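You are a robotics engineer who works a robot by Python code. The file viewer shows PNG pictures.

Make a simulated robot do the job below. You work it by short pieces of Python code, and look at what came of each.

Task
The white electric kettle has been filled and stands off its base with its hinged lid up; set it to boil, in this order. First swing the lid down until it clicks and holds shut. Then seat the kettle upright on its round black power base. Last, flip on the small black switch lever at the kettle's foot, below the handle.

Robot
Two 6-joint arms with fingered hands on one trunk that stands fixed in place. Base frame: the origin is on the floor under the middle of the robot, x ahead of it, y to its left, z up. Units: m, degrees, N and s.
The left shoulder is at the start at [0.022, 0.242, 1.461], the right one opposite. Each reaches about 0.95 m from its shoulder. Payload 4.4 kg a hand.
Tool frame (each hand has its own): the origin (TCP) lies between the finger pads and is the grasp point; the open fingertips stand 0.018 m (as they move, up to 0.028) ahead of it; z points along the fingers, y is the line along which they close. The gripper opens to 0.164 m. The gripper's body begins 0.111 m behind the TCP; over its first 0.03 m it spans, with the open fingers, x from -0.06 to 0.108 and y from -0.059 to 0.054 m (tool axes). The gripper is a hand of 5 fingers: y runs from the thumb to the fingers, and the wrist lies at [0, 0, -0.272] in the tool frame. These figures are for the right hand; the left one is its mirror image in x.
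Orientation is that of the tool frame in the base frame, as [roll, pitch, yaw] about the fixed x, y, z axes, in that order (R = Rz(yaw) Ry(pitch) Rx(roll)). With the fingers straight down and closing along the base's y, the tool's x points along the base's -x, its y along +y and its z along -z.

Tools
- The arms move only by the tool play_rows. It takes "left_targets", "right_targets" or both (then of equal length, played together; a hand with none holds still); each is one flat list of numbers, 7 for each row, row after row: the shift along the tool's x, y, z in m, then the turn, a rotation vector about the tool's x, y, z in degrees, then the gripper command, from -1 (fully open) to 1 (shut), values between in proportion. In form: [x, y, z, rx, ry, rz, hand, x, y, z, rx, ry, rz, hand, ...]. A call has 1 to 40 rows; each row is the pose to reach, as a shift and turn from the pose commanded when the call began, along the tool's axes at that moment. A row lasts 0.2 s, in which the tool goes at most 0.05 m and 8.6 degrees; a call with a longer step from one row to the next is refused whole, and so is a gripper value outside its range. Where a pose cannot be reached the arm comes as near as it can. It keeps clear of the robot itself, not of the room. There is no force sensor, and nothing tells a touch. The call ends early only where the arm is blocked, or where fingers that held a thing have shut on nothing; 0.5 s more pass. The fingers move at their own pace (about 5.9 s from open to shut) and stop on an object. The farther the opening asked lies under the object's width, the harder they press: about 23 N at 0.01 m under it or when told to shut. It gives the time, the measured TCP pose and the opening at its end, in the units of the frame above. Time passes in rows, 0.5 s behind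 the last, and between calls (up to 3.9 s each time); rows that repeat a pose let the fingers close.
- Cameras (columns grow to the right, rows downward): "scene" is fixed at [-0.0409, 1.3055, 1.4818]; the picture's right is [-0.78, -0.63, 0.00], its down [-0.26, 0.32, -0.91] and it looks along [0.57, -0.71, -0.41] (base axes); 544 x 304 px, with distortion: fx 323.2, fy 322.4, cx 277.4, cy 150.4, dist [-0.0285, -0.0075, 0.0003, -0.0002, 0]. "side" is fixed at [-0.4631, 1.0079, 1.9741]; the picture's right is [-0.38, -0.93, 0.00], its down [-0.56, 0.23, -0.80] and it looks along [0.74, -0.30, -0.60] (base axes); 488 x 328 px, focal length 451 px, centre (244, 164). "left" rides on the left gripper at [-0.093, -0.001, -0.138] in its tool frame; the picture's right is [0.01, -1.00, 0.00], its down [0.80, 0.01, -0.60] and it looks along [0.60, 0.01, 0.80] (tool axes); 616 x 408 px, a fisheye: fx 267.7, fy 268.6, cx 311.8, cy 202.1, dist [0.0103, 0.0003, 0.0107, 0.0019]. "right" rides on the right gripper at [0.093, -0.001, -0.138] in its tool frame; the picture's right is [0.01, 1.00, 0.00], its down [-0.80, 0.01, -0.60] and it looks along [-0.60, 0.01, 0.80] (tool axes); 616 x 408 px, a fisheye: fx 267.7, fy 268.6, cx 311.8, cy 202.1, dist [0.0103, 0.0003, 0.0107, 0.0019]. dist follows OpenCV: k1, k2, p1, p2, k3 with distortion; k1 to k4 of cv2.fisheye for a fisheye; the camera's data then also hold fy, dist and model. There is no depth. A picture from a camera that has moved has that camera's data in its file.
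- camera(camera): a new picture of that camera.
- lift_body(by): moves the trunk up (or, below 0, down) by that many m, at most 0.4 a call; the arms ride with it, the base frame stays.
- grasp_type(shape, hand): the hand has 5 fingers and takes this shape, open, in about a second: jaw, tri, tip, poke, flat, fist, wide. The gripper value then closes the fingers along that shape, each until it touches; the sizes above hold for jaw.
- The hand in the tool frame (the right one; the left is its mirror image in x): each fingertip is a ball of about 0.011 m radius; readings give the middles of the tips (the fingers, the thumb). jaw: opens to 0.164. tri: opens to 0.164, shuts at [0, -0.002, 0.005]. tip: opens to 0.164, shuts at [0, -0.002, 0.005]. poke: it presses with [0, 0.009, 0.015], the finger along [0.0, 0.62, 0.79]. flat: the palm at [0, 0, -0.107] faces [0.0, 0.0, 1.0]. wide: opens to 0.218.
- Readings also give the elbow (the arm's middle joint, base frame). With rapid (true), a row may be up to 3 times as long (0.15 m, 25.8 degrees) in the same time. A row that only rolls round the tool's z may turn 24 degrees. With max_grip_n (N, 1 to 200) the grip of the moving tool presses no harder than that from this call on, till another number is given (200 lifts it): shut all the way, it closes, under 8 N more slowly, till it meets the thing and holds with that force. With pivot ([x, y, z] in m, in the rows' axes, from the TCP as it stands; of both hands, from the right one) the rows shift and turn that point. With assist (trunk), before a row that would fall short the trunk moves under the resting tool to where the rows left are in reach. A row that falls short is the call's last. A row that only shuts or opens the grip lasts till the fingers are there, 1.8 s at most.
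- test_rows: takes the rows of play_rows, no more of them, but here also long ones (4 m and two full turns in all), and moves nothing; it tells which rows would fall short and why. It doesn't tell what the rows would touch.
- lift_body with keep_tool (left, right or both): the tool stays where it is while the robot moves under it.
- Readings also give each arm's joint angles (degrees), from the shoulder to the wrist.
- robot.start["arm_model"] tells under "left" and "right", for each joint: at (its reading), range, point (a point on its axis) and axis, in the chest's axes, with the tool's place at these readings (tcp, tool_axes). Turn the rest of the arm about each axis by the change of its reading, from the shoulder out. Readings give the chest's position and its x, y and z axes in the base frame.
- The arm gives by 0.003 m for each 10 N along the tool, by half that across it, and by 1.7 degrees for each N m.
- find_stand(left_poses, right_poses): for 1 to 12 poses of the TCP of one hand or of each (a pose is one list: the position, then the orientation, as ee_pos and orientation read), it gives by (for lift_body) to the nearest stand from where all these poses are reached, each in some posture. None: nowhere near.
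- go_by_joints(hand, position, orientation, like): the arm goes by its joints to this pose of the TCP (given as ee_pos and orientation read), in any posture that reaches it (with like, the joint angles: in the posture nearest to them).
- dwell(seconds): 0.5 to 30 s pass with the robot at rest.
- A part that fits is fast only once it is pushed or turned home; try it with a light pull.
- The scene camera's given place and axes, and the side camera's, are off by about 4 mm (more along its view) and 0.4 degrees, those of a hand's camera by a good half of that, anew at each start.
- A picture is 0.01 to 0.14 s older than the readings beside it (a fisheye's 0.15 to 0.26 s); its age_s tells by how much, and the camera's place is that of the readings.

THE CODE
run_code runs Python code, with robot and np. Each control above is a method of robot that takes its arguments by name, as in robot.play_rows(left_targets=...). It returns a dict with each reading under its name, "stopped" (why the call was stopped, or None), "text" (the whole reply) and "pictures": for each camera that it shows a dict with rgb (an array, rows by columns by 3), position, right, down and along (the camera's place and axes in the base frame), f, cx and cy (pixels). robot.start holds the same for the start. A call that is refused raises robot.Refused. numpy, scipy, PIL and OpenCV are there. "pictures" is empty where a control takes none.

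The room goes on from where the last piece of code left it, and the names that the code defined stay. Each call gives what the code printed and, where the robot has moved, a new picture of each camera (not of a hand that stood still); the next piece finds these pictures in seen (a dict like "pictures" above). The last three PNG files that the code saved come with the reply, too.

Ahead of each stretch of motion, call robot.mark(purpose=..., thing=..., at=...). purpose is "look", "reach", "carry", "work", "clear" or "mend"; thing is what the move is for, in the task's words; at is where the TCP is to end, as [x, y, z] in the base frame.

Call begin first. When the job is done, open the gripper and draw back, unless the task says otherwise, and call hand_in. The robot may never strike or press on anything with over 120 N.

Request:
begin()

```text
The code runs in /workdir/runs/start0.
clock: 0.0
left_ee_pos: [0.3886, 0.5859, 1.2793]
left_orientation: [-179.9, -0.4, -179.9]
left_grip_width: 0.1637
left_shape: jaw
left_fingertips: [[-0.0431, 0.0937, 0.0059], [-0.0128, 0.0932, 0.0062], [0.0139, 0.0918, 0.0062], [0.0431, 0.0924, 0.0056], [-0.0004, -0.0965, 0.0031]]
left_joint angles: [2.8, 103.1, 0.0, 95.9, -76.8, 91.2, -83.4]
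left_elbow: [0.0544, 0.5864, 1.5443]
right_ee_pos: [0.6428, 0.0728, 1.321]
right_orientation: [-179.9, -0.1, 180.0]
right_grip_width: 0.1636
right_shape: jaw
right_fingertips: [[0.0423, 0.0928, 0.0075], [0.0143, 0.0931, 0.0071], [-0.0143, 0.0927, 0.0066], [-0.0433, 0.0934, 0.0075], [0.0002, -0.0959, 0.004]]
right_joint angles: [93.8, -5.6, 0.0, 28.5, 19.0, -113.6, -58.0]
right_elbow: [0.3657, -0.0898, 1.4928]
trunk travel left (down, up): [-0.713, 0.029]
chest position: [0.0098, 0.0071, 1.4591]
chest axes: [[1.0, 0.0, -0.0063], [0.0, 1.0, -0.0049], [0.0063, 0.0049, 1.0]]
at 0 s; pictures: scene, right, left, side
```

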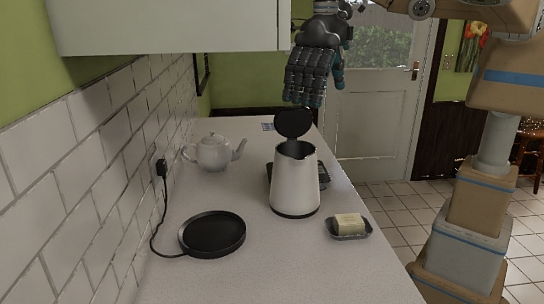

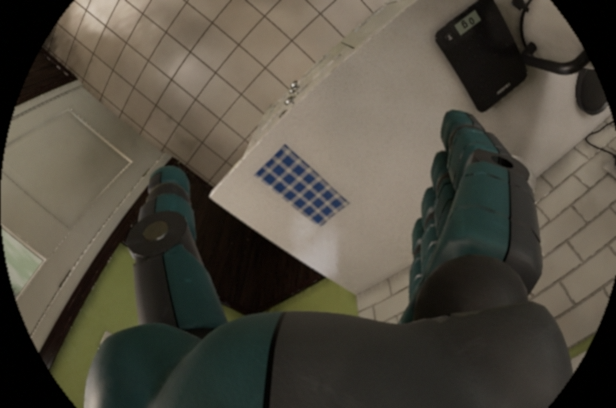

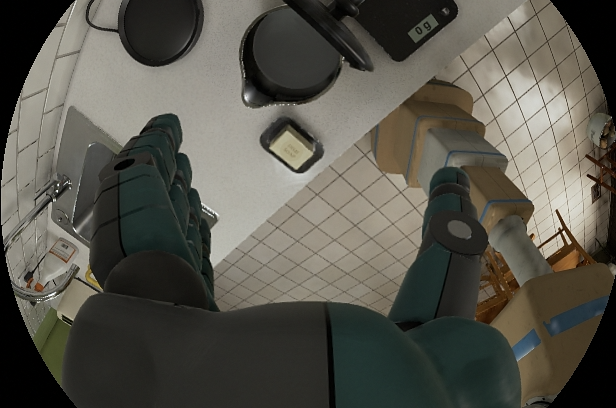

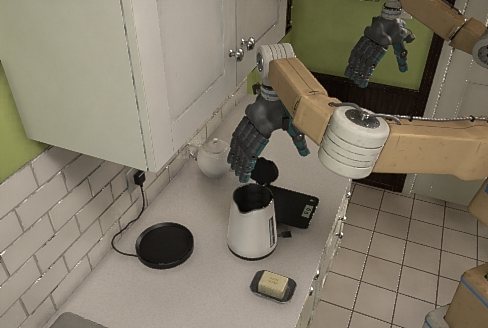

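```python
import numpy as np, cv2
from PIL import Image
S=robot.start
print(S.keys())
for k,p in S['pictures'].items():
    print(k,{a:(b if a!='rgb' else b.shape) for a,b in p.items()})
print(S['arm_model'])
def up(p,name,box=None,s=3):
    im=Image.fromarray(p['rgb'] if isinstance(p,dict) else p)
    if box: im=im.crop(box)
    im=im.resize((im.width*s,im.height*s),Image.BICUBIC); im.save(name)
P=S['pictures']
up(P['scene'],'a.png',(140,70,400,280),5)
up(P['side'],'b.png',(110,120,350,320),5)
up(P['left'],'c.png',(90,0,490,220),3)
```

```text
dict_keys(['stopped', 'text', 'clock', 'left_ee_pos', 'left_orientation', 'left_grip_width', 'left_shape', 'left_fingertips', 'left_joint angles', 'left_elbow', 'right_ee_pos', 'right_orientation', 'right_grip_width', 'right_shape', 'right_fingertips', 'right_joint angles', 'right_elbow', 'trunk travel left (down, up)', 'chest position', 'chest axes', 'pictures', 'arm_model'])
scene {'position': array([-0.0409,  1.3055,  1.4818]), 'right': array([-0.7804, -0.6253,  0.    ]), 'down': array([-0.255 ,  0.3182, -0.9131]), 'along': array([ 0.571 , -0.7126, -0.4077]), 'f': 323.2, 'cx': 277.4, 'cy': 150.4, 'fy': 322.4, 'dist': array([-0.0285, -0.0075,  0.0003, -0.0002,  0.    ]), 'model': 'radial', 'age_s': 0.066, 'rgb': (304, 544, 3)}
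right {'position': array([0.5495, 0.0717, 1.4609]), 'right': array([-0.0102,  1.    , -0.0021]), 'down': array([0.8014, 0.0094, 0.598 ]), 'along': array([ 0.598 ,  0.0044, -0.8015]), 'f': 267.7, 'cx': 311.8, 'cy': 202.1, 'fy': 268.6, 'dist': array([0.0103, 0.0003, 0.0107, 0.0019]), 'model': 'fisheye', 'age_s': 0.236, 'rgb': (408, 616, 3)}
left {'position': array([0.4826, 0.5846, 1.4161]), 'right': array([-1.070e-02, -9.999e-01,  9.000e-04]), 'down': array([-0.7983,  0.0091,  0.6022]), 'along': array([-0.6021,  0.0057, -0.7984]), 'f': 267.7, 'cx': 311.8, 'cy': 202.1, 'fy': 268.6, 'dist': array([0.0103, 0.0003, 0.0107, 0.0019]), 'model': 'fisheye', 'age_s': 0.182, 'rgb': (408, 616, 3)}
side {'position': array([-0.4631,  1.0079,  1.9741]), 'right': array([-0.3758, -0.9267,  0.    ]), 'down': array([-0.5558,  0.2254, -0.8002]), 'along': array([ 0.7416, -0.3007, -0.5997]), 'f': 450.6, 'cx': 244.0, 'cy': 164.0, 'age_s': 0.07, 'rgb': (328, 488, 3)}
{'left': {'at': [2.79, 103.14, 0.0, 95.94, -76.79, 91.22, -83.38], 'range': [[-66.0, 170.0], [-23.0, 147.0], [0.0, 0.0], [2.0, 144.0], [-164.0, 164.0], [-115.0, 115.0], [-172.0, 172.0]], 'point': [[0.011, 0.1632, 0.002], [0.0121, 0.2352, 0.0024], [0.0123, 0.3383, 0.027], [0.0436, 0.5786, 0.0861], [0.1505, 0.5964, 0.0964], [0.3709, 0.5708, 0.1026], [0.3713, 0.5712, 0.0476]], 'axis': [[0.0018, -0.9539, -0.3002], [0.9985, -0.0146, 0.0526], [0.0, 0.0, 0.0], [0.0546, 0.2318, -0.9712], [-0.9929, 0.1152, -0.0283], [0.115, 0.9933, 0.0083], [-0.0079, -0.0074, 0.9999]], 'slides': [False, False, False, False, False, False, False], 'tcp': [0.373, 0.5729, -0.1693], 'tool_axes': [[-1.0, -0.0002, -0.0079], [-0.0002, 1.0, 0.0074], [0.0079, 0.0074, -0.9999]]}, 'right': {'at': [93.84, -5.63, 0.0, 28.46, 18.96, -113.59, -58.03], 'range': [[-66.0, 170.0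], [-23.0, 147.0], [0.0, 0.0], [2.0, 144.0], [-164.0, 164.0], [-115.0, 115.0], [-172.0, 172.0]], 'point': [[0.011, -0.1776, 0.0003], [0.0321, -0.243, 0.0218], [0.1297, -0.2017, 0.0167], [0.3552, -0.0965, 0.0342], [0.4515, -0.0485, 0.0507], [0.6234, 0.0581, 0.1423], [0.624, 0.0585, 0.0873]], 'axis': [[-0.0018, -0.9568, 0.2908], [0.0729, -0.2901, -0.9542], [0.0, 0.0, 0.0], [0.3851, -0.8744, 0.2953], [0.7741, 0.4802, 0.4125], [0.5274, -0.8496, -0.0007], [0.0109, 0.0077, -0.9999]], 'slides': [False, False, False, False, False, False, False], 'tcp': [0.6263, 0.0601, -0.1297], 'tool_axes': [[-0.9999, 0.0024, -0.0109], [0.0023, 1.0, 0.0077], [0.0109, 0.0077, -0.9999]]}}
at 0 s; pictures: a.png, b.png, c.png
```

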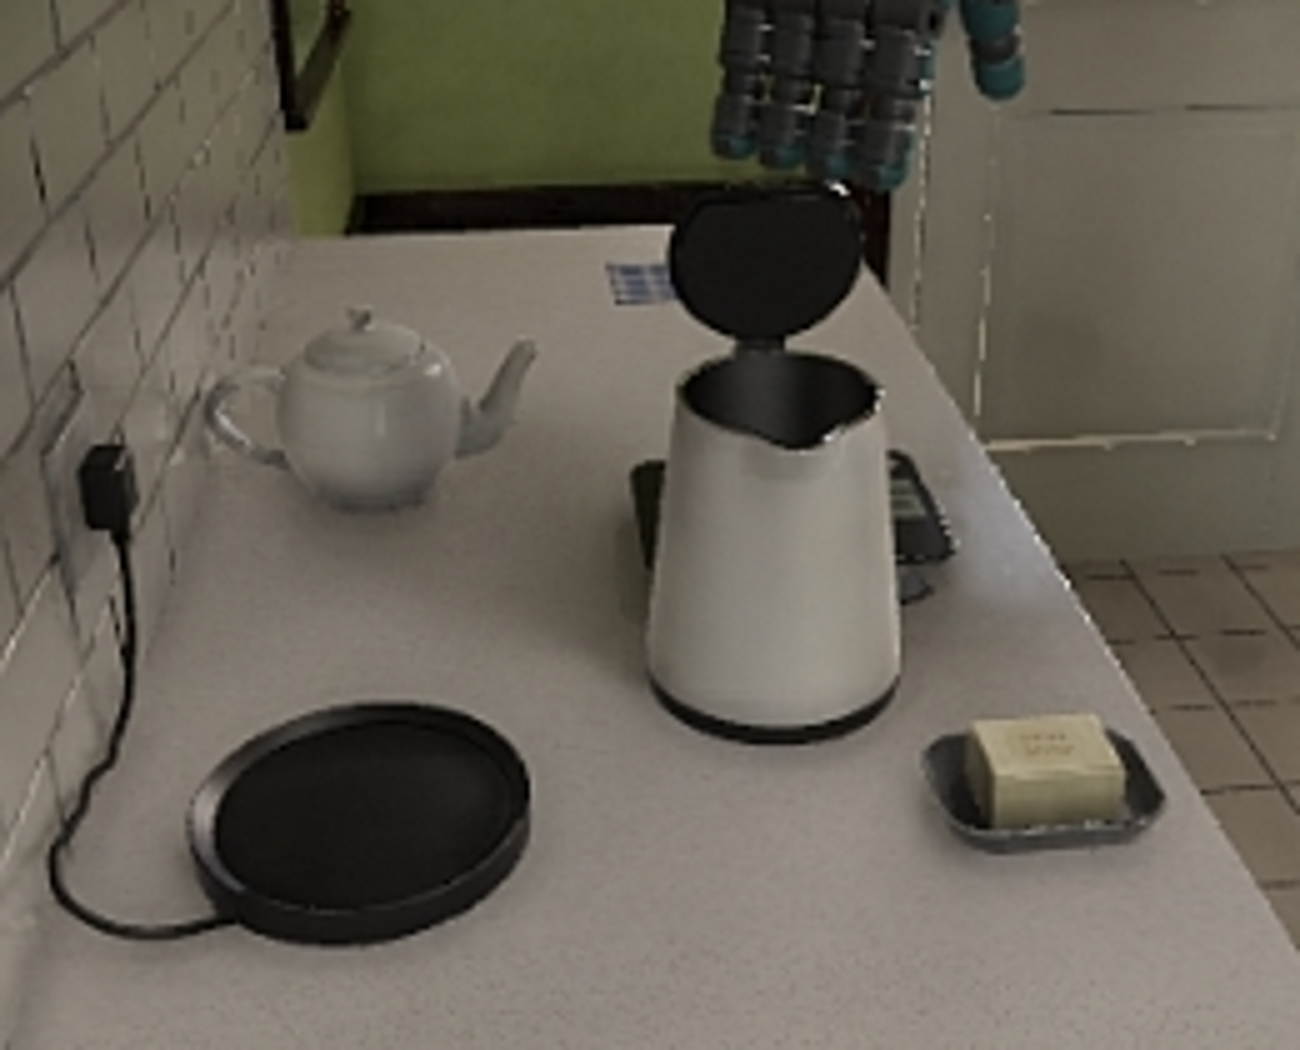

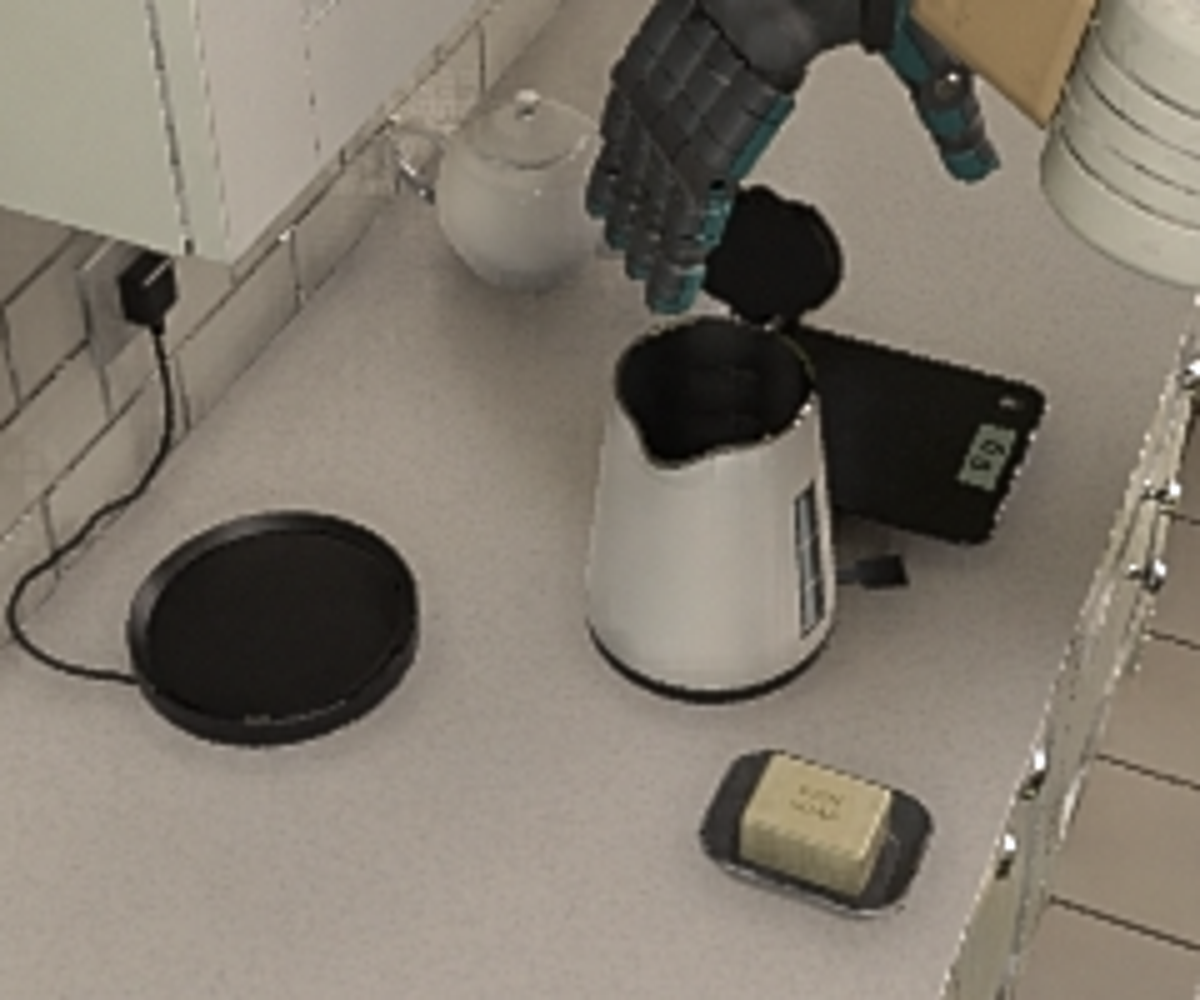

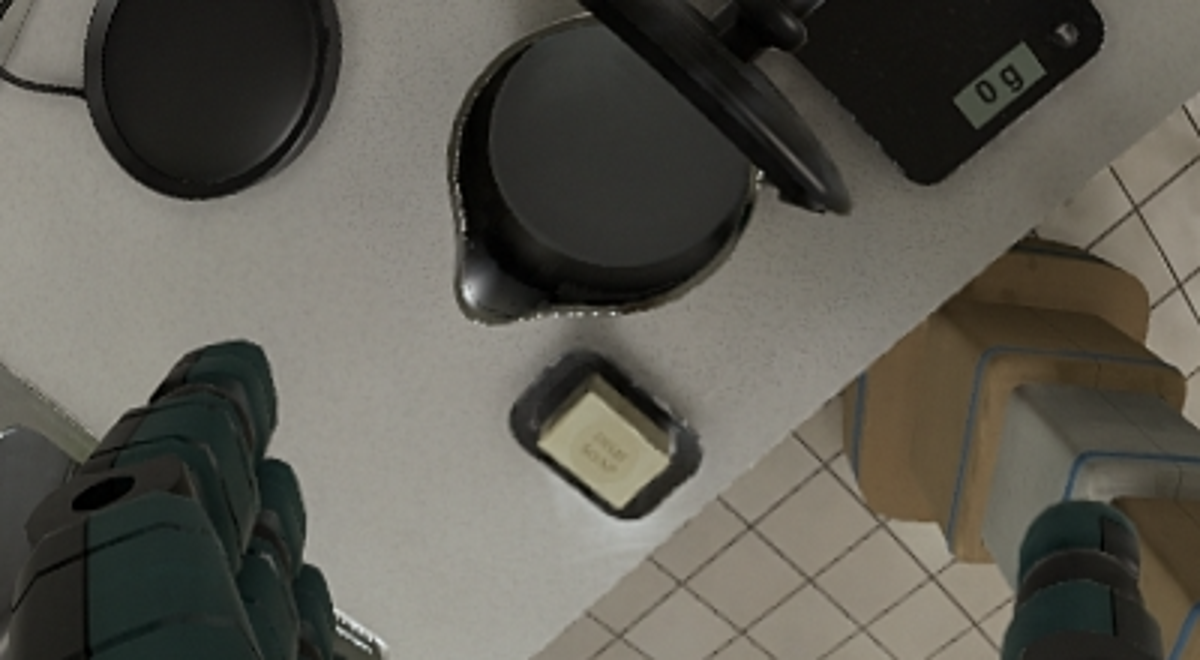

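```python
from scipy.spatial.transform import Rotation as Rot
from scipy.optimize import least_squares
def ray(p,u,v):
    f=p['f'];fy=p.get('fy',f)
    K=np.array([[f,0,p['cx']],[0,fy,p['cy']],[0,0,1.]])
    pt=np.array([[[u,v]]],float)
    m=p.get('model')
    if m=='fisheye':
        x=(u-p['cx'])/f;y=(v-p['cy'])/fy;td=np.hypot(x,y);k=p['dist'];t=td
        for _ in range(30):
            g=t*(1+k[0]*t**2+k[1]*t**4+k[2]*t**6+k[3]*t**8)-td
            t-=g/(1+3*k[0]*t**2+5*k[1]*t**4+7*k[2]*t**6+9*k[3]*t**8)
        c=np.array([np.sin(t)*x/max(td,1e-9),np.sin(t)*y/max(td,1e-9),np.cos(t)])
    elif m=='radial':
        x,y=cv2.undistortPoints(pt,K,np.array(p['dist']))[0,0]; c=np.array([x,y,1])
    else: c=np.array([(u-p['cx'])/f,(v-p['cy'])/fy,1])
    d=c[0]*np.array(p['right'])+c[1]*np.array(p['down'])+c[2]*np.array(p['along'])
    return np.array(p['position']),d/np.linalg.norm(d)
def proj(p,X):
    X=np.atleast_2d(X)-p['position']
    c=np.stack([X@p['right'],X@p['down'],X@p['along']],1)
    f=p['f'];fy=p.get('fy',f);m=p.get('model')
    if m=='fisheye':
        r=np.hypot(c[:,0],c[:,1]);t=np.arctan2(r,c[:,2]);k=p['dist']
        td=t*(1+k[0]*t**2+k[1]*t**4+k[2]*t**6+k[3]*t**8)
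        x=td*c[:,0]/np.maximum(r,1e-9);y=td*c[:,1]/np.maximum(r,1e-9)
    else:
        x=c[:,0]/c[:,2];y=c[:,1]/c[:,2]
        if m=='radial':
            k1,k2,p1,p2,k3=p['dist'];r2=x*x+y*y;g=1+k1*r2+k2*r2**2+k3*r2**3
            x,y=x*g+2*p1*x*y+p2*(r2+2*x*x),y*g+p1*(r2+2*y*y)+2*p2*x*y
    return np.stack([f*x+p['cx'],fy*y+p['cy']],1)
def tri(obs):
    A=np.zeros((3,3));b=np.zeros(3);rs=[ray(*o) for o in obs]
    for o,d in rs:
        M=np.eye(3)-np.outer(d,d);A+=M;b+=M@o
    X=np.linalg.solve(A,b)
    return X.round(4),[round(float(np.linalg.norm(np.cross(X-o,d))),4) for o,d in rs]
def onz(p,u,v,z):
    o,d=ray(p,u,v);return (o+d*(z-o[2])/d[2]).round(4)
def upg(p,name,box,s=6,gamma=0.6,pts=None,grid=10):
    a=p['rgb'][box[1]:box[3],box[0]:box[2]].astype(float)/255
    a=(a**gamma*255).astype(np.uint8)
    a=cv2.resize(a,None,fx=s,fy=s,interpolation=cv2.INTER_CUBIC)
    a=np.ascontiguousarray(a)
    if grid:
      for u in range((box[0]//grid+1)*grid,box[2],grid):
        x=int((u-box[0]+.5)*s);cv2.line(a,(x,0),(x,8),(255,255,0),1);cv2.putText(a,str(u),(x-12,20),0,.35,(255,255,0),1)
      for v in range((box[1]//grid+1)*grid,box[3],grid):
        y=int((v-box[1]+.5)*s);cv2.line(a,(0,y),(8,y),(255,255,0),1);cv2.putText(a,str(v),(10,y+4),0,.35,(255,255,0),1)
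    if pts is not None:
        cols=[(255,0,0),(0,255,0),(0,160,255),(255,0,255),(255,255,0),(0,255,255)]
        for i,X in enumerate(pts):
            for u,v in proj(p,np.array(X)):
                if abs(u)<3000 and abs(v)<3000: cv2.circle(a,(int((u-box[0]+.5)*s),int((v-box[1]+.5)*s)),1 if len(np.atleast_2d(X))>8 else 3,cols[i%6],-1)
    Image.fromarray(a).save(name)
upg(P['right'],'a.png',(420,0,616,170),6)
upg(P['left'],'b.png',(220,0,400,120),7)
upg(P['side'],'c.png',(215,145,325,270),9)
```

```text
at 0 s; pictures: a.png, b.png, c.png
```

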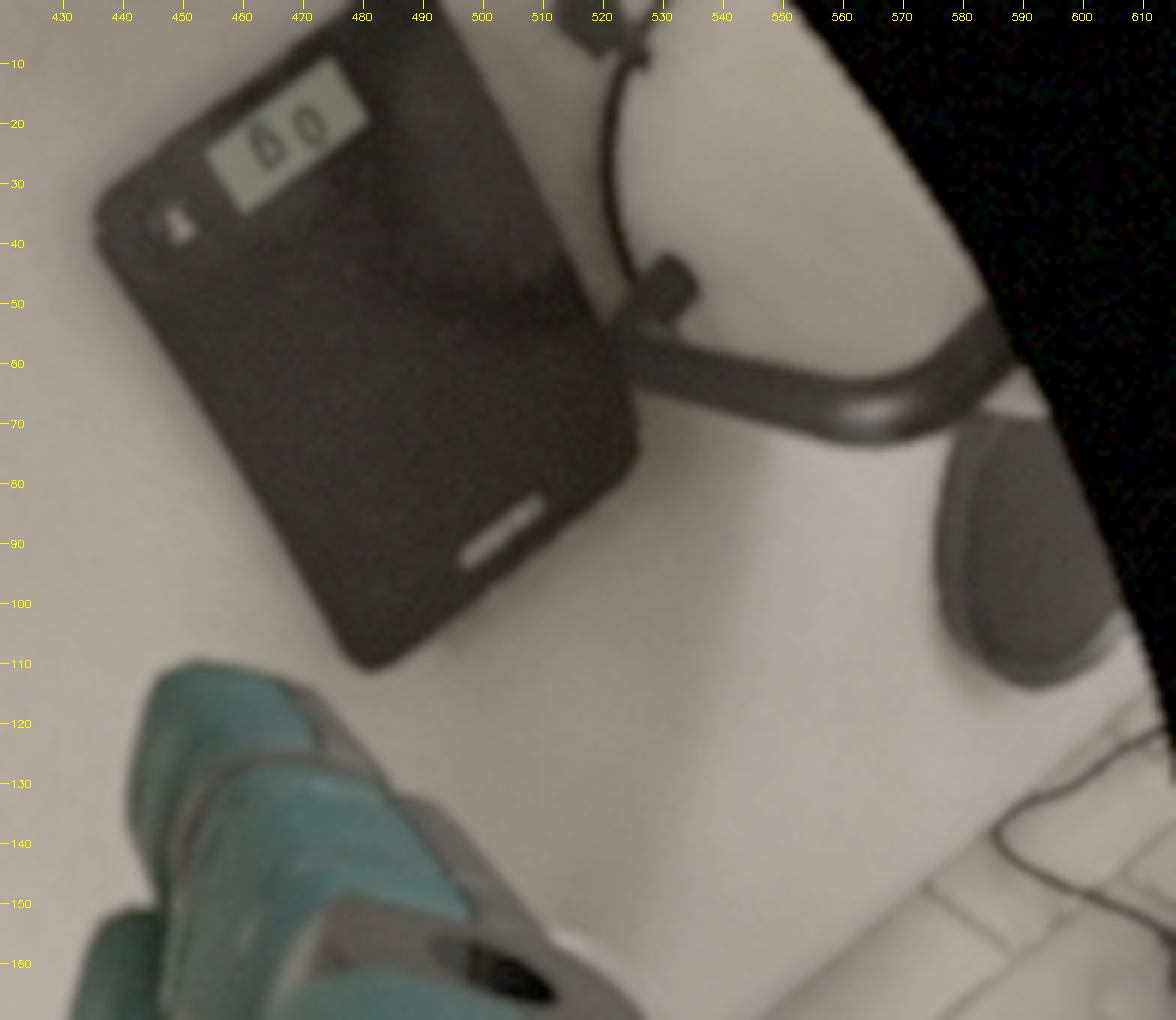

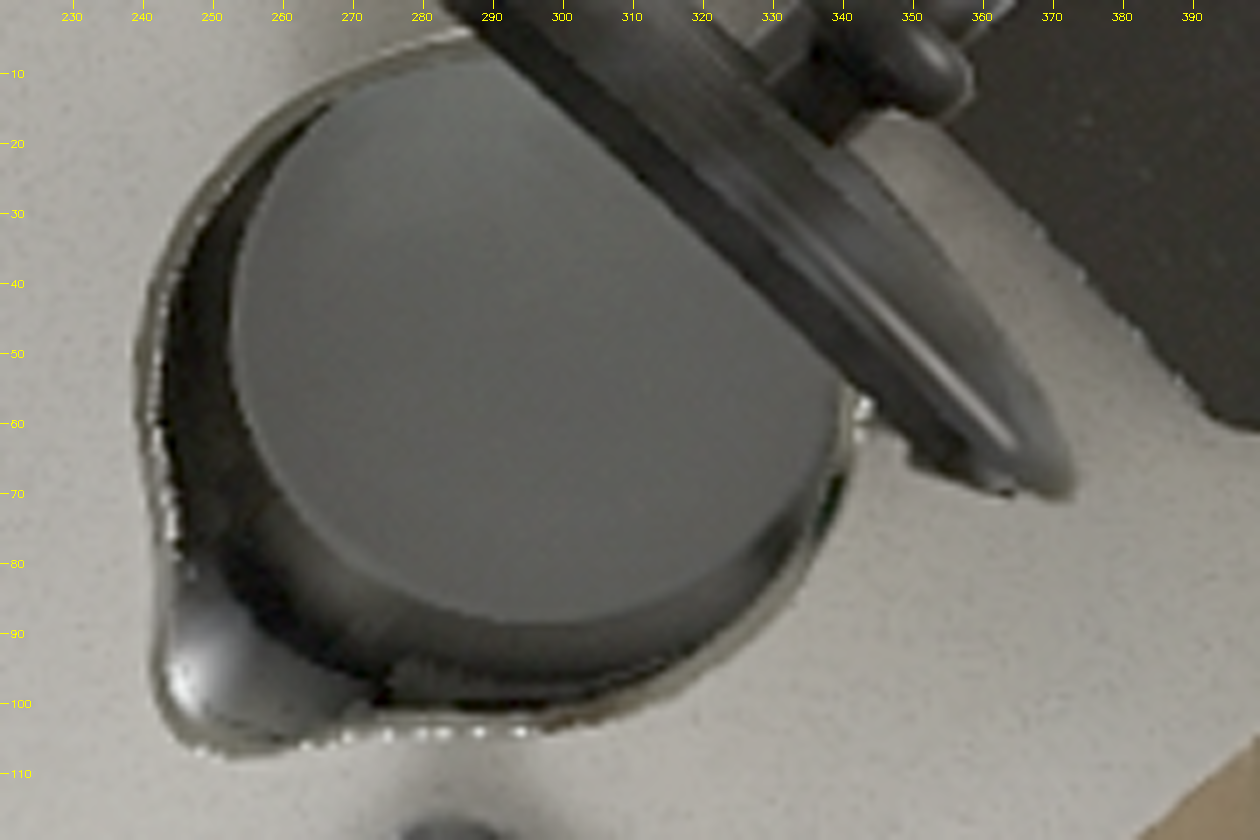

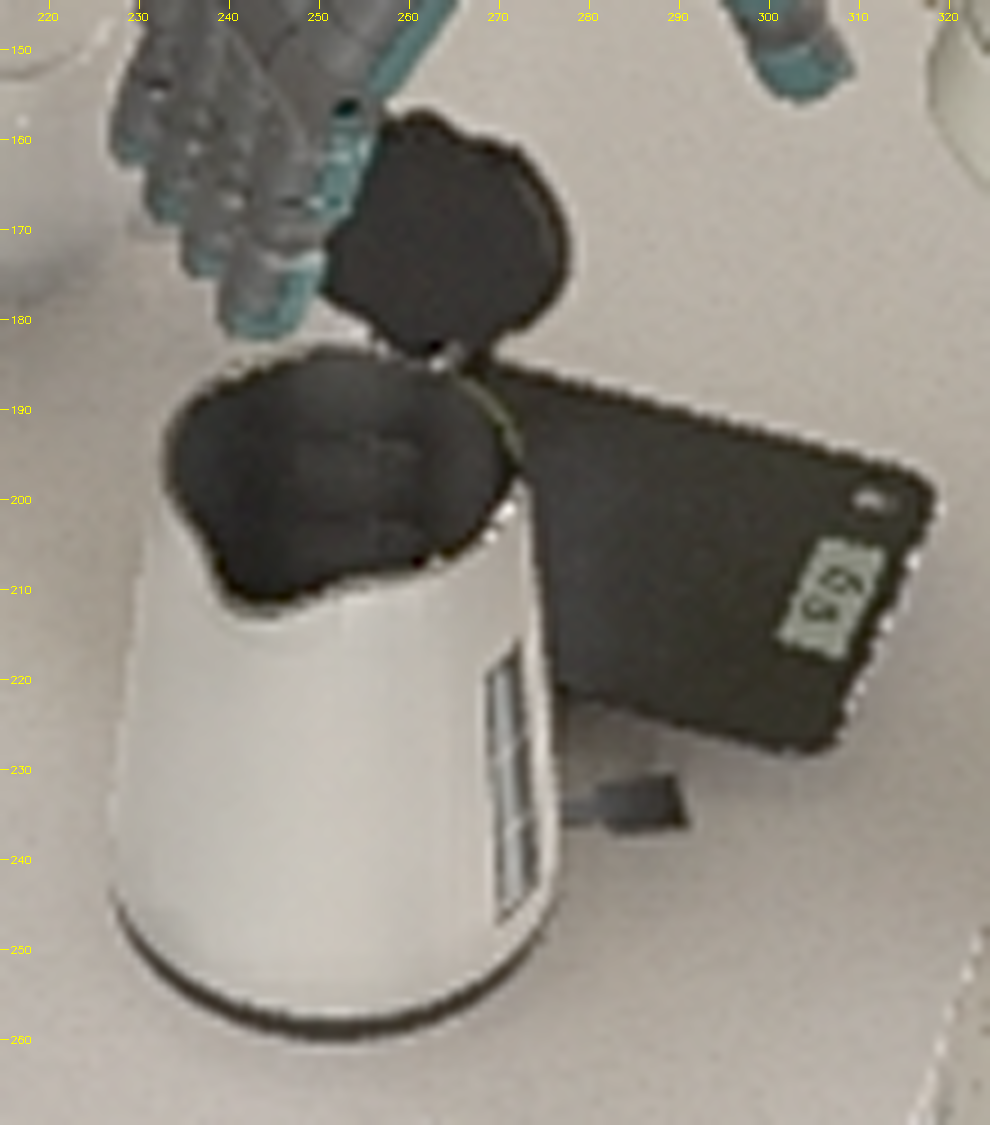

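```python
upg(P['scene'],'a.png',(255,95,385,250),7)
upg(P['scene'],'b.png',(170,195,260,270),10)
upg(P['side'],'c.png',(125,212,205,280),10)
```

```text
at 0 s; pictures: a.png, b.png, c.png
```

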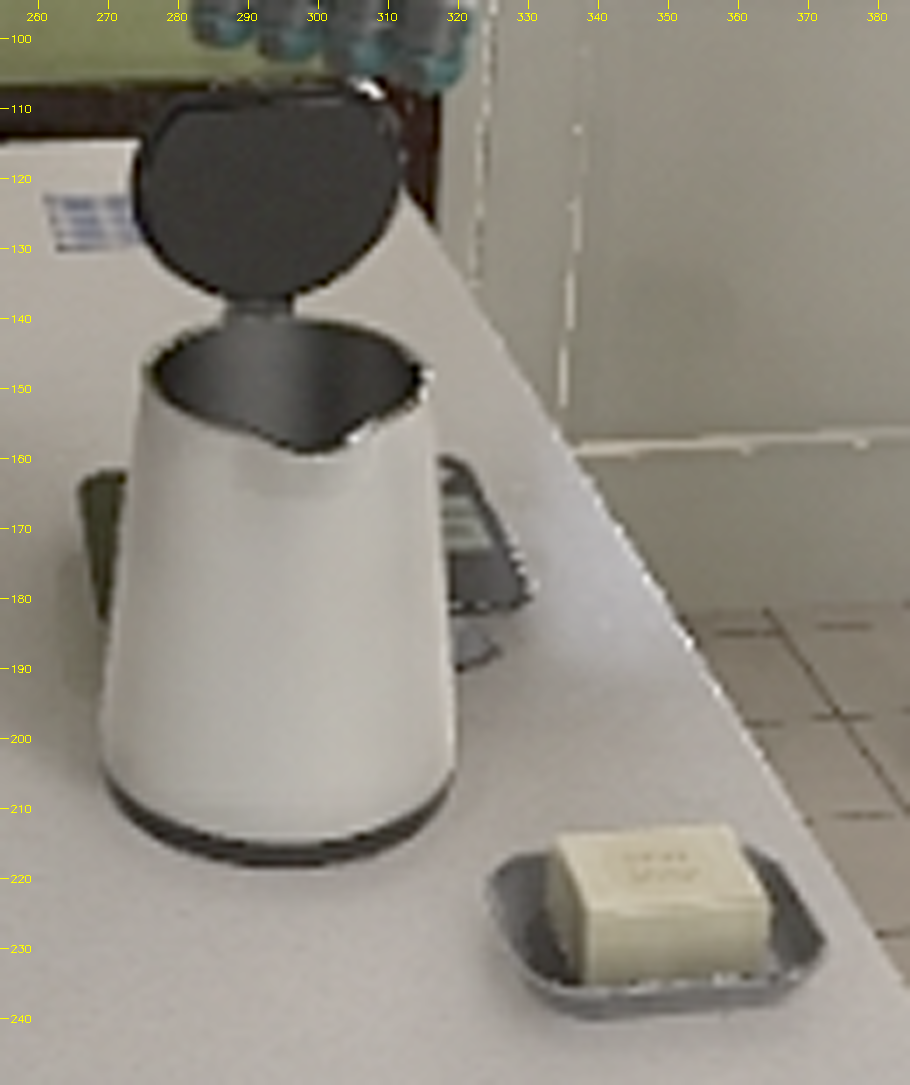

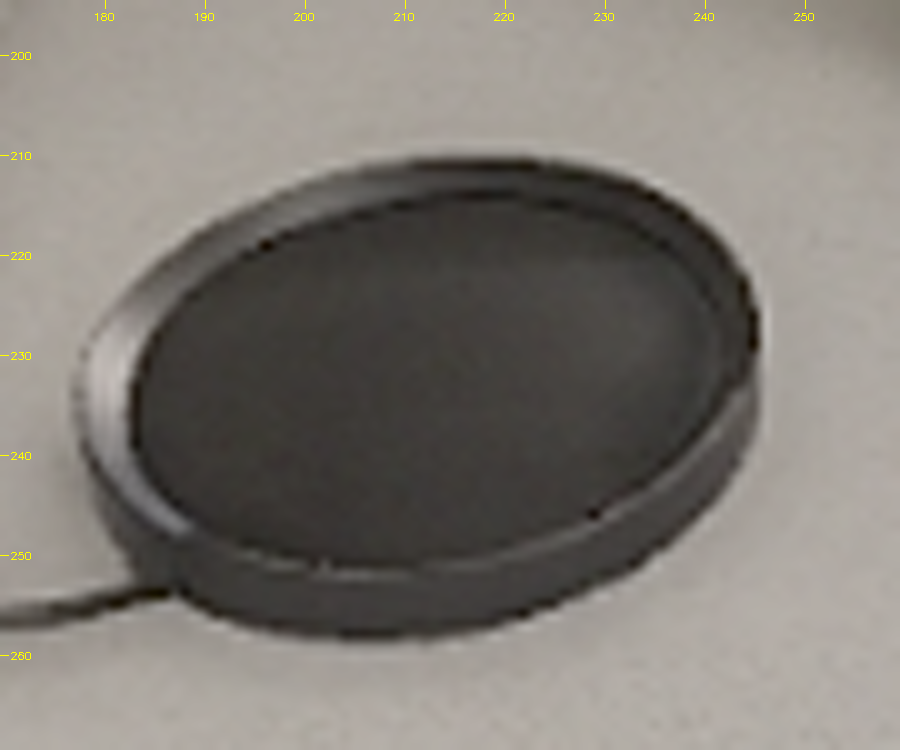

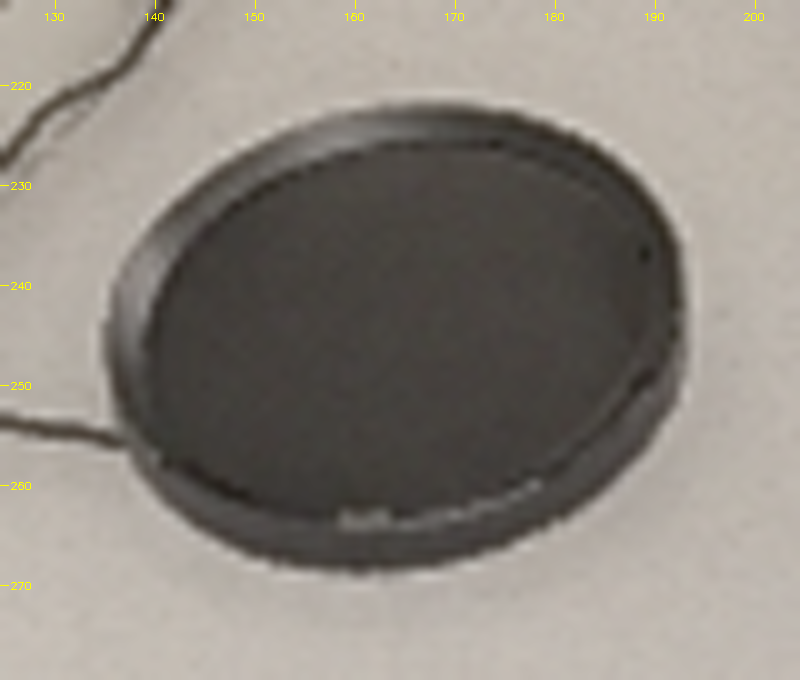

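```python
sc,si,L,Rr=P['scene'],P['side'],P['left'],P['right']
print('spout',tri([(sc,298.5,158.5),(si,242.5,212),(L,247,103)]))
print('soap',tri([(sc,348,218),(si,272.7,280.3),(L,291.3,149.7)]))
print('disp',tri([(Rr,467.5,22),(si,307,210.5),(L,423,28.7)]))
print('switch',tri([(Rr,517,3),(si,286,234),(sc,321,187)]))
print('cord at base',tri([(sc,186,253),(si,137,255.5),(L,118,30.5)]))
def circ(c,r,n=90):
    t=np.linspace(0,2*np.pi,n,endpoint=False);return np.stack([c[0]+r*np.cos(t),c[1]+r*np.sin(t),np.full(n,c[2])],1)
def fitcirc(obs,x0):
    def res(x):
        C=circ(x[:3],x[3],1440);o=[]
        for p,pts in obs:
            q=proj(p,C);cen=q.mean(0)
            for a in pts:
                d=np.linalg.norm(q-a,axis=1);i=d.argmin();t=q[(i+1)%1440]-q[i-1];n=np.array([t[1],-t[0]]);n/=np.linalg.norm(n)
                o.append((a-q[i])@n)
        return o
    r=least_squares(res,x0,diff_step=1e-4,x_scale=.01);return r.x.round(4),np.round(r.fun,1)
print('base top',fitcirc([(sc,[(177,235),(217,210),(245.5,228),(208,252),(190,217),(236,214.5),(235,243)]),(si,[(135,245),(167,221.7),(193,241),(163,264),(145,228.5),(185,227),(178,260)]),(L,[(118,20),(155,66),(203.5,15),(129,52)])],[.5,.8,.9,.09]))
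print('rim',fitcirc([(sc,[(275.3,148),(315.5,148.5),(300,140),(282,142),(281,154.3),(311,154)]),(si,[(232.7,196),(250,183),(272.5,196),(265,207),(240,186),(268,188.5)]),(L,[(240,50),(247,26),(262,11),(280,4),(341.5,62),(333,85),(318,97)])],[.4,.6,1.1,.06]))
print('foot',fitcirc([(sc,[(270.5,209),(277,214.3),(285,217.3),(295,218.3),(305,217),(313,213.5),(318.5,208)]),(si,[(228,247),(233,254),(241,258.5),(251,260.3),(262,258.5),(270,254)]),(Rr,[(520,25),(522,10),(523,43)])],[.4,.6,.9,.07]))
```

```text
spout (array([0.3998, 0.6625, 1.1105]), [0.0019, 0.0007, 0.0016])
soap (array([0.2609, 0.626 , 0.9589]), [0.0018, 0.0021, 0.0011])
disp (array([0.4972, 0.3853, 0.9296]), [0.0045, 0.0052, 0.0035])
switch (array([0.425 , 0.4979, 0.9353]), [0.0032, 0.0052, 0.0033])
cord at base (array([0.5314, 0.9603, 0.9217]), [0.003, 0.0024, 0.0052])
base top (array([0.5388, 0.865 , 0.9329, 0.0912]), array([ 0.3,  0.1,  0.2,  0.7, -0. ,  0.5,  0.8, -1.4,  0.1,  2.2,  0.7,
       -1.2,  1.8,  1.2,  1.2, -1.9, -2.5,  0.2]))
rim (array([0.4527, 0.608 , 1.1088, 0.0582]), array([ 0.4, -0.1, -0.6,  0. , -0.4, -0.2, -0.4, -0.4,  0.4, -0.1, -0.3,
        0.5,  1.2, -0.2, -0.5, -0.2,  1.2, -0.9, -0.4]))
foot (array([0.4548, 0.606 , 0.9197, 0.0814]), array([ 0.6,  0.2, -0. ,  0. ,  0.1,  0.4,  0.4, -0.4, -0.7, -0.6, -0.3,
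        0.4,  1.1, -0.1, -1.5,  0.8]))
at 0 s; pictures: none, as the robot has not moved
```

```python
K0=np.array([0.453,0.607,0]);ah=np.radians(-46);hd=np.array([np.cos(ah),np.sin(ah),0]);hn=np.array([-hd[1],hd[0],0])
def onpl(p,u,v,X0,n):
    o,d=ray(p,u,v);return o+d*((X0-o)@n)/(d@n)
for uv in [(533,46),(524,58),(545,64),(563,68),(573,66),(587,55)]:
    X=onpl(Rr,*uv,K0,hn);print(uv,X.round(3),round((X-K0)@hd,3))
upg(sc,'a.png',(0,0,544,304),2,grid=20)
upg(si,'b.png',(0,0,488,328),3,grid=20)
upg(L,'c.png',(0,0,616,408),2,grid=20)
```

```text
(533, 46) [0.505 0.553 0.945] 0.075
(524, 58) [0.538 0.519 0.962] 0.122
(545, 64) [0.537 0.52  1.027] 0.121
(563, 68) [0.534 0.523 1.072] 0.117
(573, 66) [0.524 0.533 1.086] 0.103
(587, 55) [0.495 0.563 1.087] 0.061
at 0 s; pictures: a.png, b.png, c.png
```

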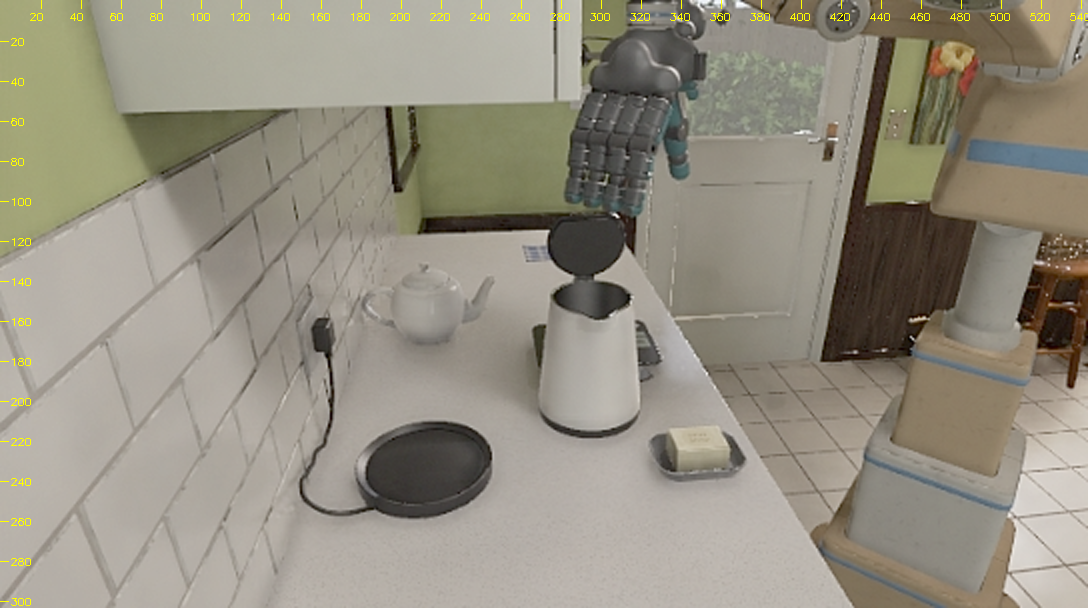

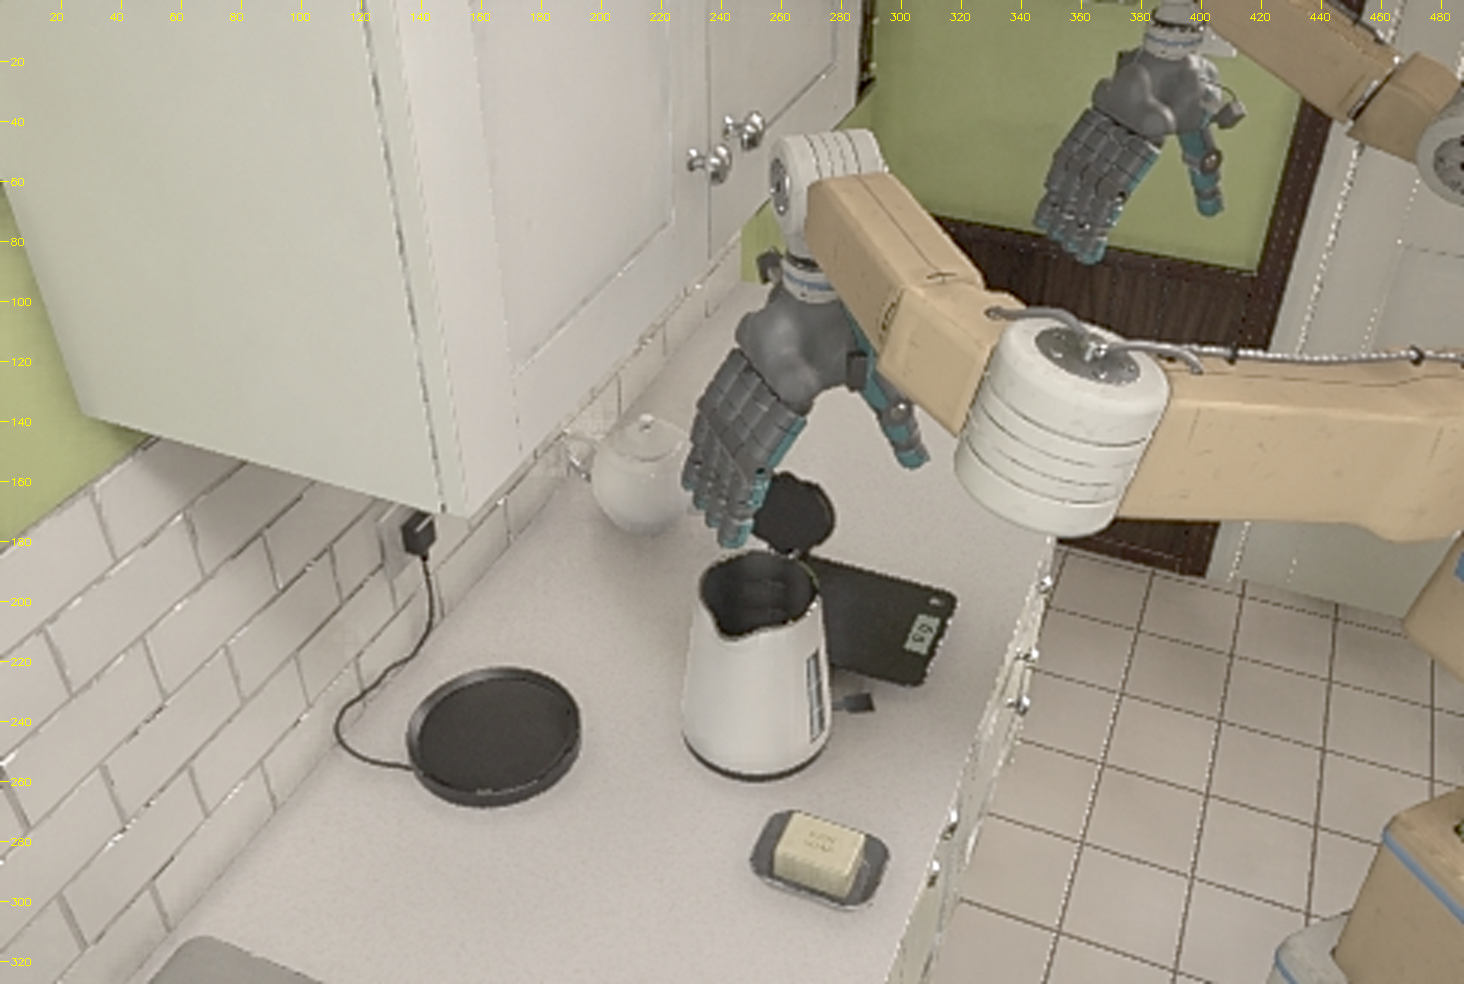

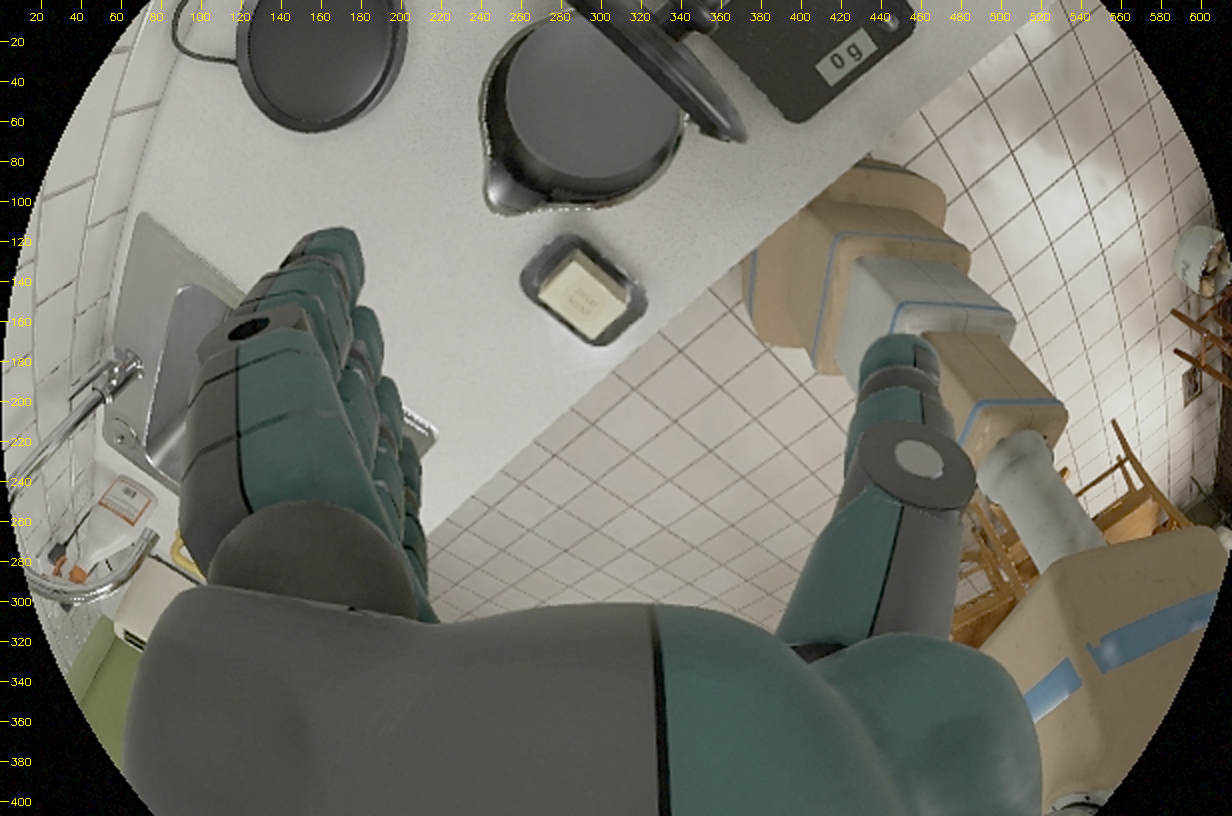

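```python
print('cab front corner',tri([(sc,290,50),(si,156,172)]))
print('cab wall corner',tri([(sc,60,56),(si,27,138)]))
zc=0.912
for uv in [(425,300),(380,226),(340,164),(312,118)]: print('edge sc',onz(sc,*uv,zc))
for uv in [(215,265),(330,163),(435,76),(505,18)]: print('edge L',onz(L,*uv,zc))
for uv in [(297,322),(340,210)]: print('edge si',onz(si,*uv,zc))
for uv in [(135,298),(170,203),(198,118)]: print('wall sc',onz(sc,*uv,zc))
for uv in [(45,320),(150,200)]: print('wall si',onz(si,*uv,zc))
for uv in [(435,37),(481,111),(526,77)]: print('scale R',onz(Rr,*uv,.93))
for uv in [(399,61),(457,12)]: print('scale L',onz(L,*uv,.93))
for uv in [(306,227),(319,198),(270,184)]: print('scale si',onz(si,*uv,.93))
print('teapot knob',tri([(sc,211.5,133),(si,215,140)]), 'spout',onz(sc,245,139,1.02))
print('hinge',tri([(sc,291.5,138.5),(si,262,184.5)]))
for uv in [(291.5,138.5),(292,107)]:
  for r in [0.04,0.05,0.06,0.07,0.08]:
    X=onpl(sc,*uv,K0+hd*r,hd);print(uv,r,X.round(3),round((X-K0)@hn,3))
for uv in [(261,157),(278,172),(271,161),(262,184)]:
  for r in [0.04,0.05,0.06,0.07,0.08]:
    X=onpl(si,*uv,K0+hd*r,hd);print('si',uv,r,X.round(3),round((X-K0)@hn,3))
for uv in [(373,70),(350,65),(340,54),(290,7),(357,12),(339,20)]:
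  for z in [1.12,1.16,1.2,1.22]:
    X=onz(L,*uv,z);print('L',uv,z,round((X-K0)@hd,3),round((X-K0)@hn,3))
```

```text
cab front corner (array([0.2575, 0.904 , 1.4236]), [0.0009, 0.0009])
cab wall corner (array([0.4846, 1.1383, 1.423 ]), [0.0019, 0.0019])
edge sc [0.0201 0.7253 0.912 ]
edge sc [0.1988 0.5396 0.912 ]
edge sc [0.4812 0.2579 0.912 ]
edge sc [ 0.8846 -0.1586  0.912 ]
edge L [-0.1368  0.8899  0.912 ]
edge L [0.2065 0.5481 0.912 ]
edge L [0.4062 0.3451 0.912 ]
edge L [0.5532 0.2008 0.912 ]
edge si [0.1432 0.6089 0.912 ]
edge si [0.4796 0.2673 0.912 ]
wall sc [0.5083 1.1093 0.912 ]
wall sc [0.7665 0.8434 0.912 ]
wall sc [1.3826 0.2394 0.912 ]
wall si [0.4032 1.2339 0.912 ]
wall si [0.7782 0.8649 0.912 ]
scale R [0.5413 0.3115 0.93  ]
scale R [0.6828 0.4578 0.93  ]
scale R [0.5791 0.5676 0.93  ]
scale L [0.4296 0.4286 0.93  ]
scale L [0.5377 0.3237 0.93  ]
scale si [0.4352 0.4258 0.93  ]
scale si [0.5447 0.3152 0.93  ]
scale si [0.6797 0.4422 0.93  ]
teapot knob (array([0.8427, 0.5917, 1.0578]), [0.0015, 0.0015]) spout [0.7689 0.4922 1.02  ]
hinge (array([0.4962, 0.562 , 1.1094]), [0.0041, 0.0041])
(291.5, 138.5) 0.04 [0.485 0.582 1.122] 0.006
(291.5, 138.5) 0.05 [0.491 0.574 1.118] 0.004
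(291.5, 138.5) 0.06 [0.497 0.566 1.114] 0.003
(291.5, 138.5) 0.07 [0.503 0.558 1.11 ] 0.001
(291.5, 138.5) 0.08 [0.509 0.55  1.106] 0.0
(292, 107) 0.04 [0.485 0.582 1.219] 0.006
(292, 107) 0.05 [0.491 0.574 1.216] 0.005
(292, 107) 0.06 [0.497 0.566 1.213] 0.003
(292, 107) 0.07 [0.503 0.558 1.21 ] 0.002
(292, 107) 0.08 [0.509 0.55  1.207] 0.0
si (261, 157) 0.04 [0.477 0.575 1.224] -0.005
si (261, 157) 0.05 [0.487 0.57  1.216] -0.001
si (261, 157) 0.06 [0.497 0.566 1.208] 0.003
si (261, 157) 0.07 [0.506 0.561 1.201] 0.007
si (261, 157) 0.08 [0.516 0.557 1.193] 0.01
si (278, 172) 0.04 [0.439 0.538 1.187] -0.058
si (278, 172) 0.05 [0.448 0.533 1.179] -0.055
si (278, 172) 0.06 [0.458 0.528 1.171] -0.052
si (278, 172) 0.07 [0.467 0.523 1.162] -0.048
si (278, 172) 0.08 [0.476 0.518 1.154] -0.045
si (271, 161) 0.04 [0.455 0.553 1.219] -0.036
si (271, 161) 0.05 [0.465 0.549 1.211] -0.032
si (271, 161) 0.06 [0.474 0.544 1.203] -0.029
si (271, 161) 0.07 [0.484 0.539 1.196] -0.025
si (271, 161) 0.08 [0.493 0.535 1.188] -0.021
si (262, 184) 0.04 [0.473 0.571 1.127] -0.011
si (262, 184) 0.05 [0.483 0.566 1.118] -0.007
si (262, 184) 0.06 [0.493 0.562 1.109] -0.003
si (262, 184) 0.07 [0.502 0.557 1.101] 0.001
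si (262, 184) 0.08 [0.512 0.553 1.092] 0.005
L (373, 70) 1.12 0.053 -0.073
L (373, 70) 1.16 0.051 -0.062
L (373, 70) 1.2 0.049 -0.051
L (373, 70) 1.22 0.048 -0.046
L (350, 65) 1.12 0.038 -0.052
L (350, 65) 1.16 0.038 -0.044
L (350, 65) 1.2 0.038 -0.036
L (350, 65) 1.22 0.038 -0.032
L (340, 54) 1.12 0.038 -0.035
L (340, 54) 1.16 0.038 -0.03
L (340, 54) 1.2 0.038 -0.024
L (340, 54) 1.22 0.038 -0.022
L (290, 7) 1.12 0.037 0.037
L (290, 7) 1.16 0.037 0.033
L (290, 7) 1.2 0.037 0.029
L (290, 7) 1.22 0.037 0.027
L (357, 12) 1.12 0.083 -0.014
L (357, 12) 1.16 0.077 -0.011
L (357, 12) 1.2 0.07 -0.008
L (357, 12) 1.22 0.067 -0.007
L (339, 20) 1.12 0.063 -0.008
L (339, 20) 1.16 0.059 -0.006
L (339, 20) 1.2 0.056 -0.004
L (339, 20) 1.22 0.054 -0.003
at 0 s; pictures: none, as the robot has not moved
```

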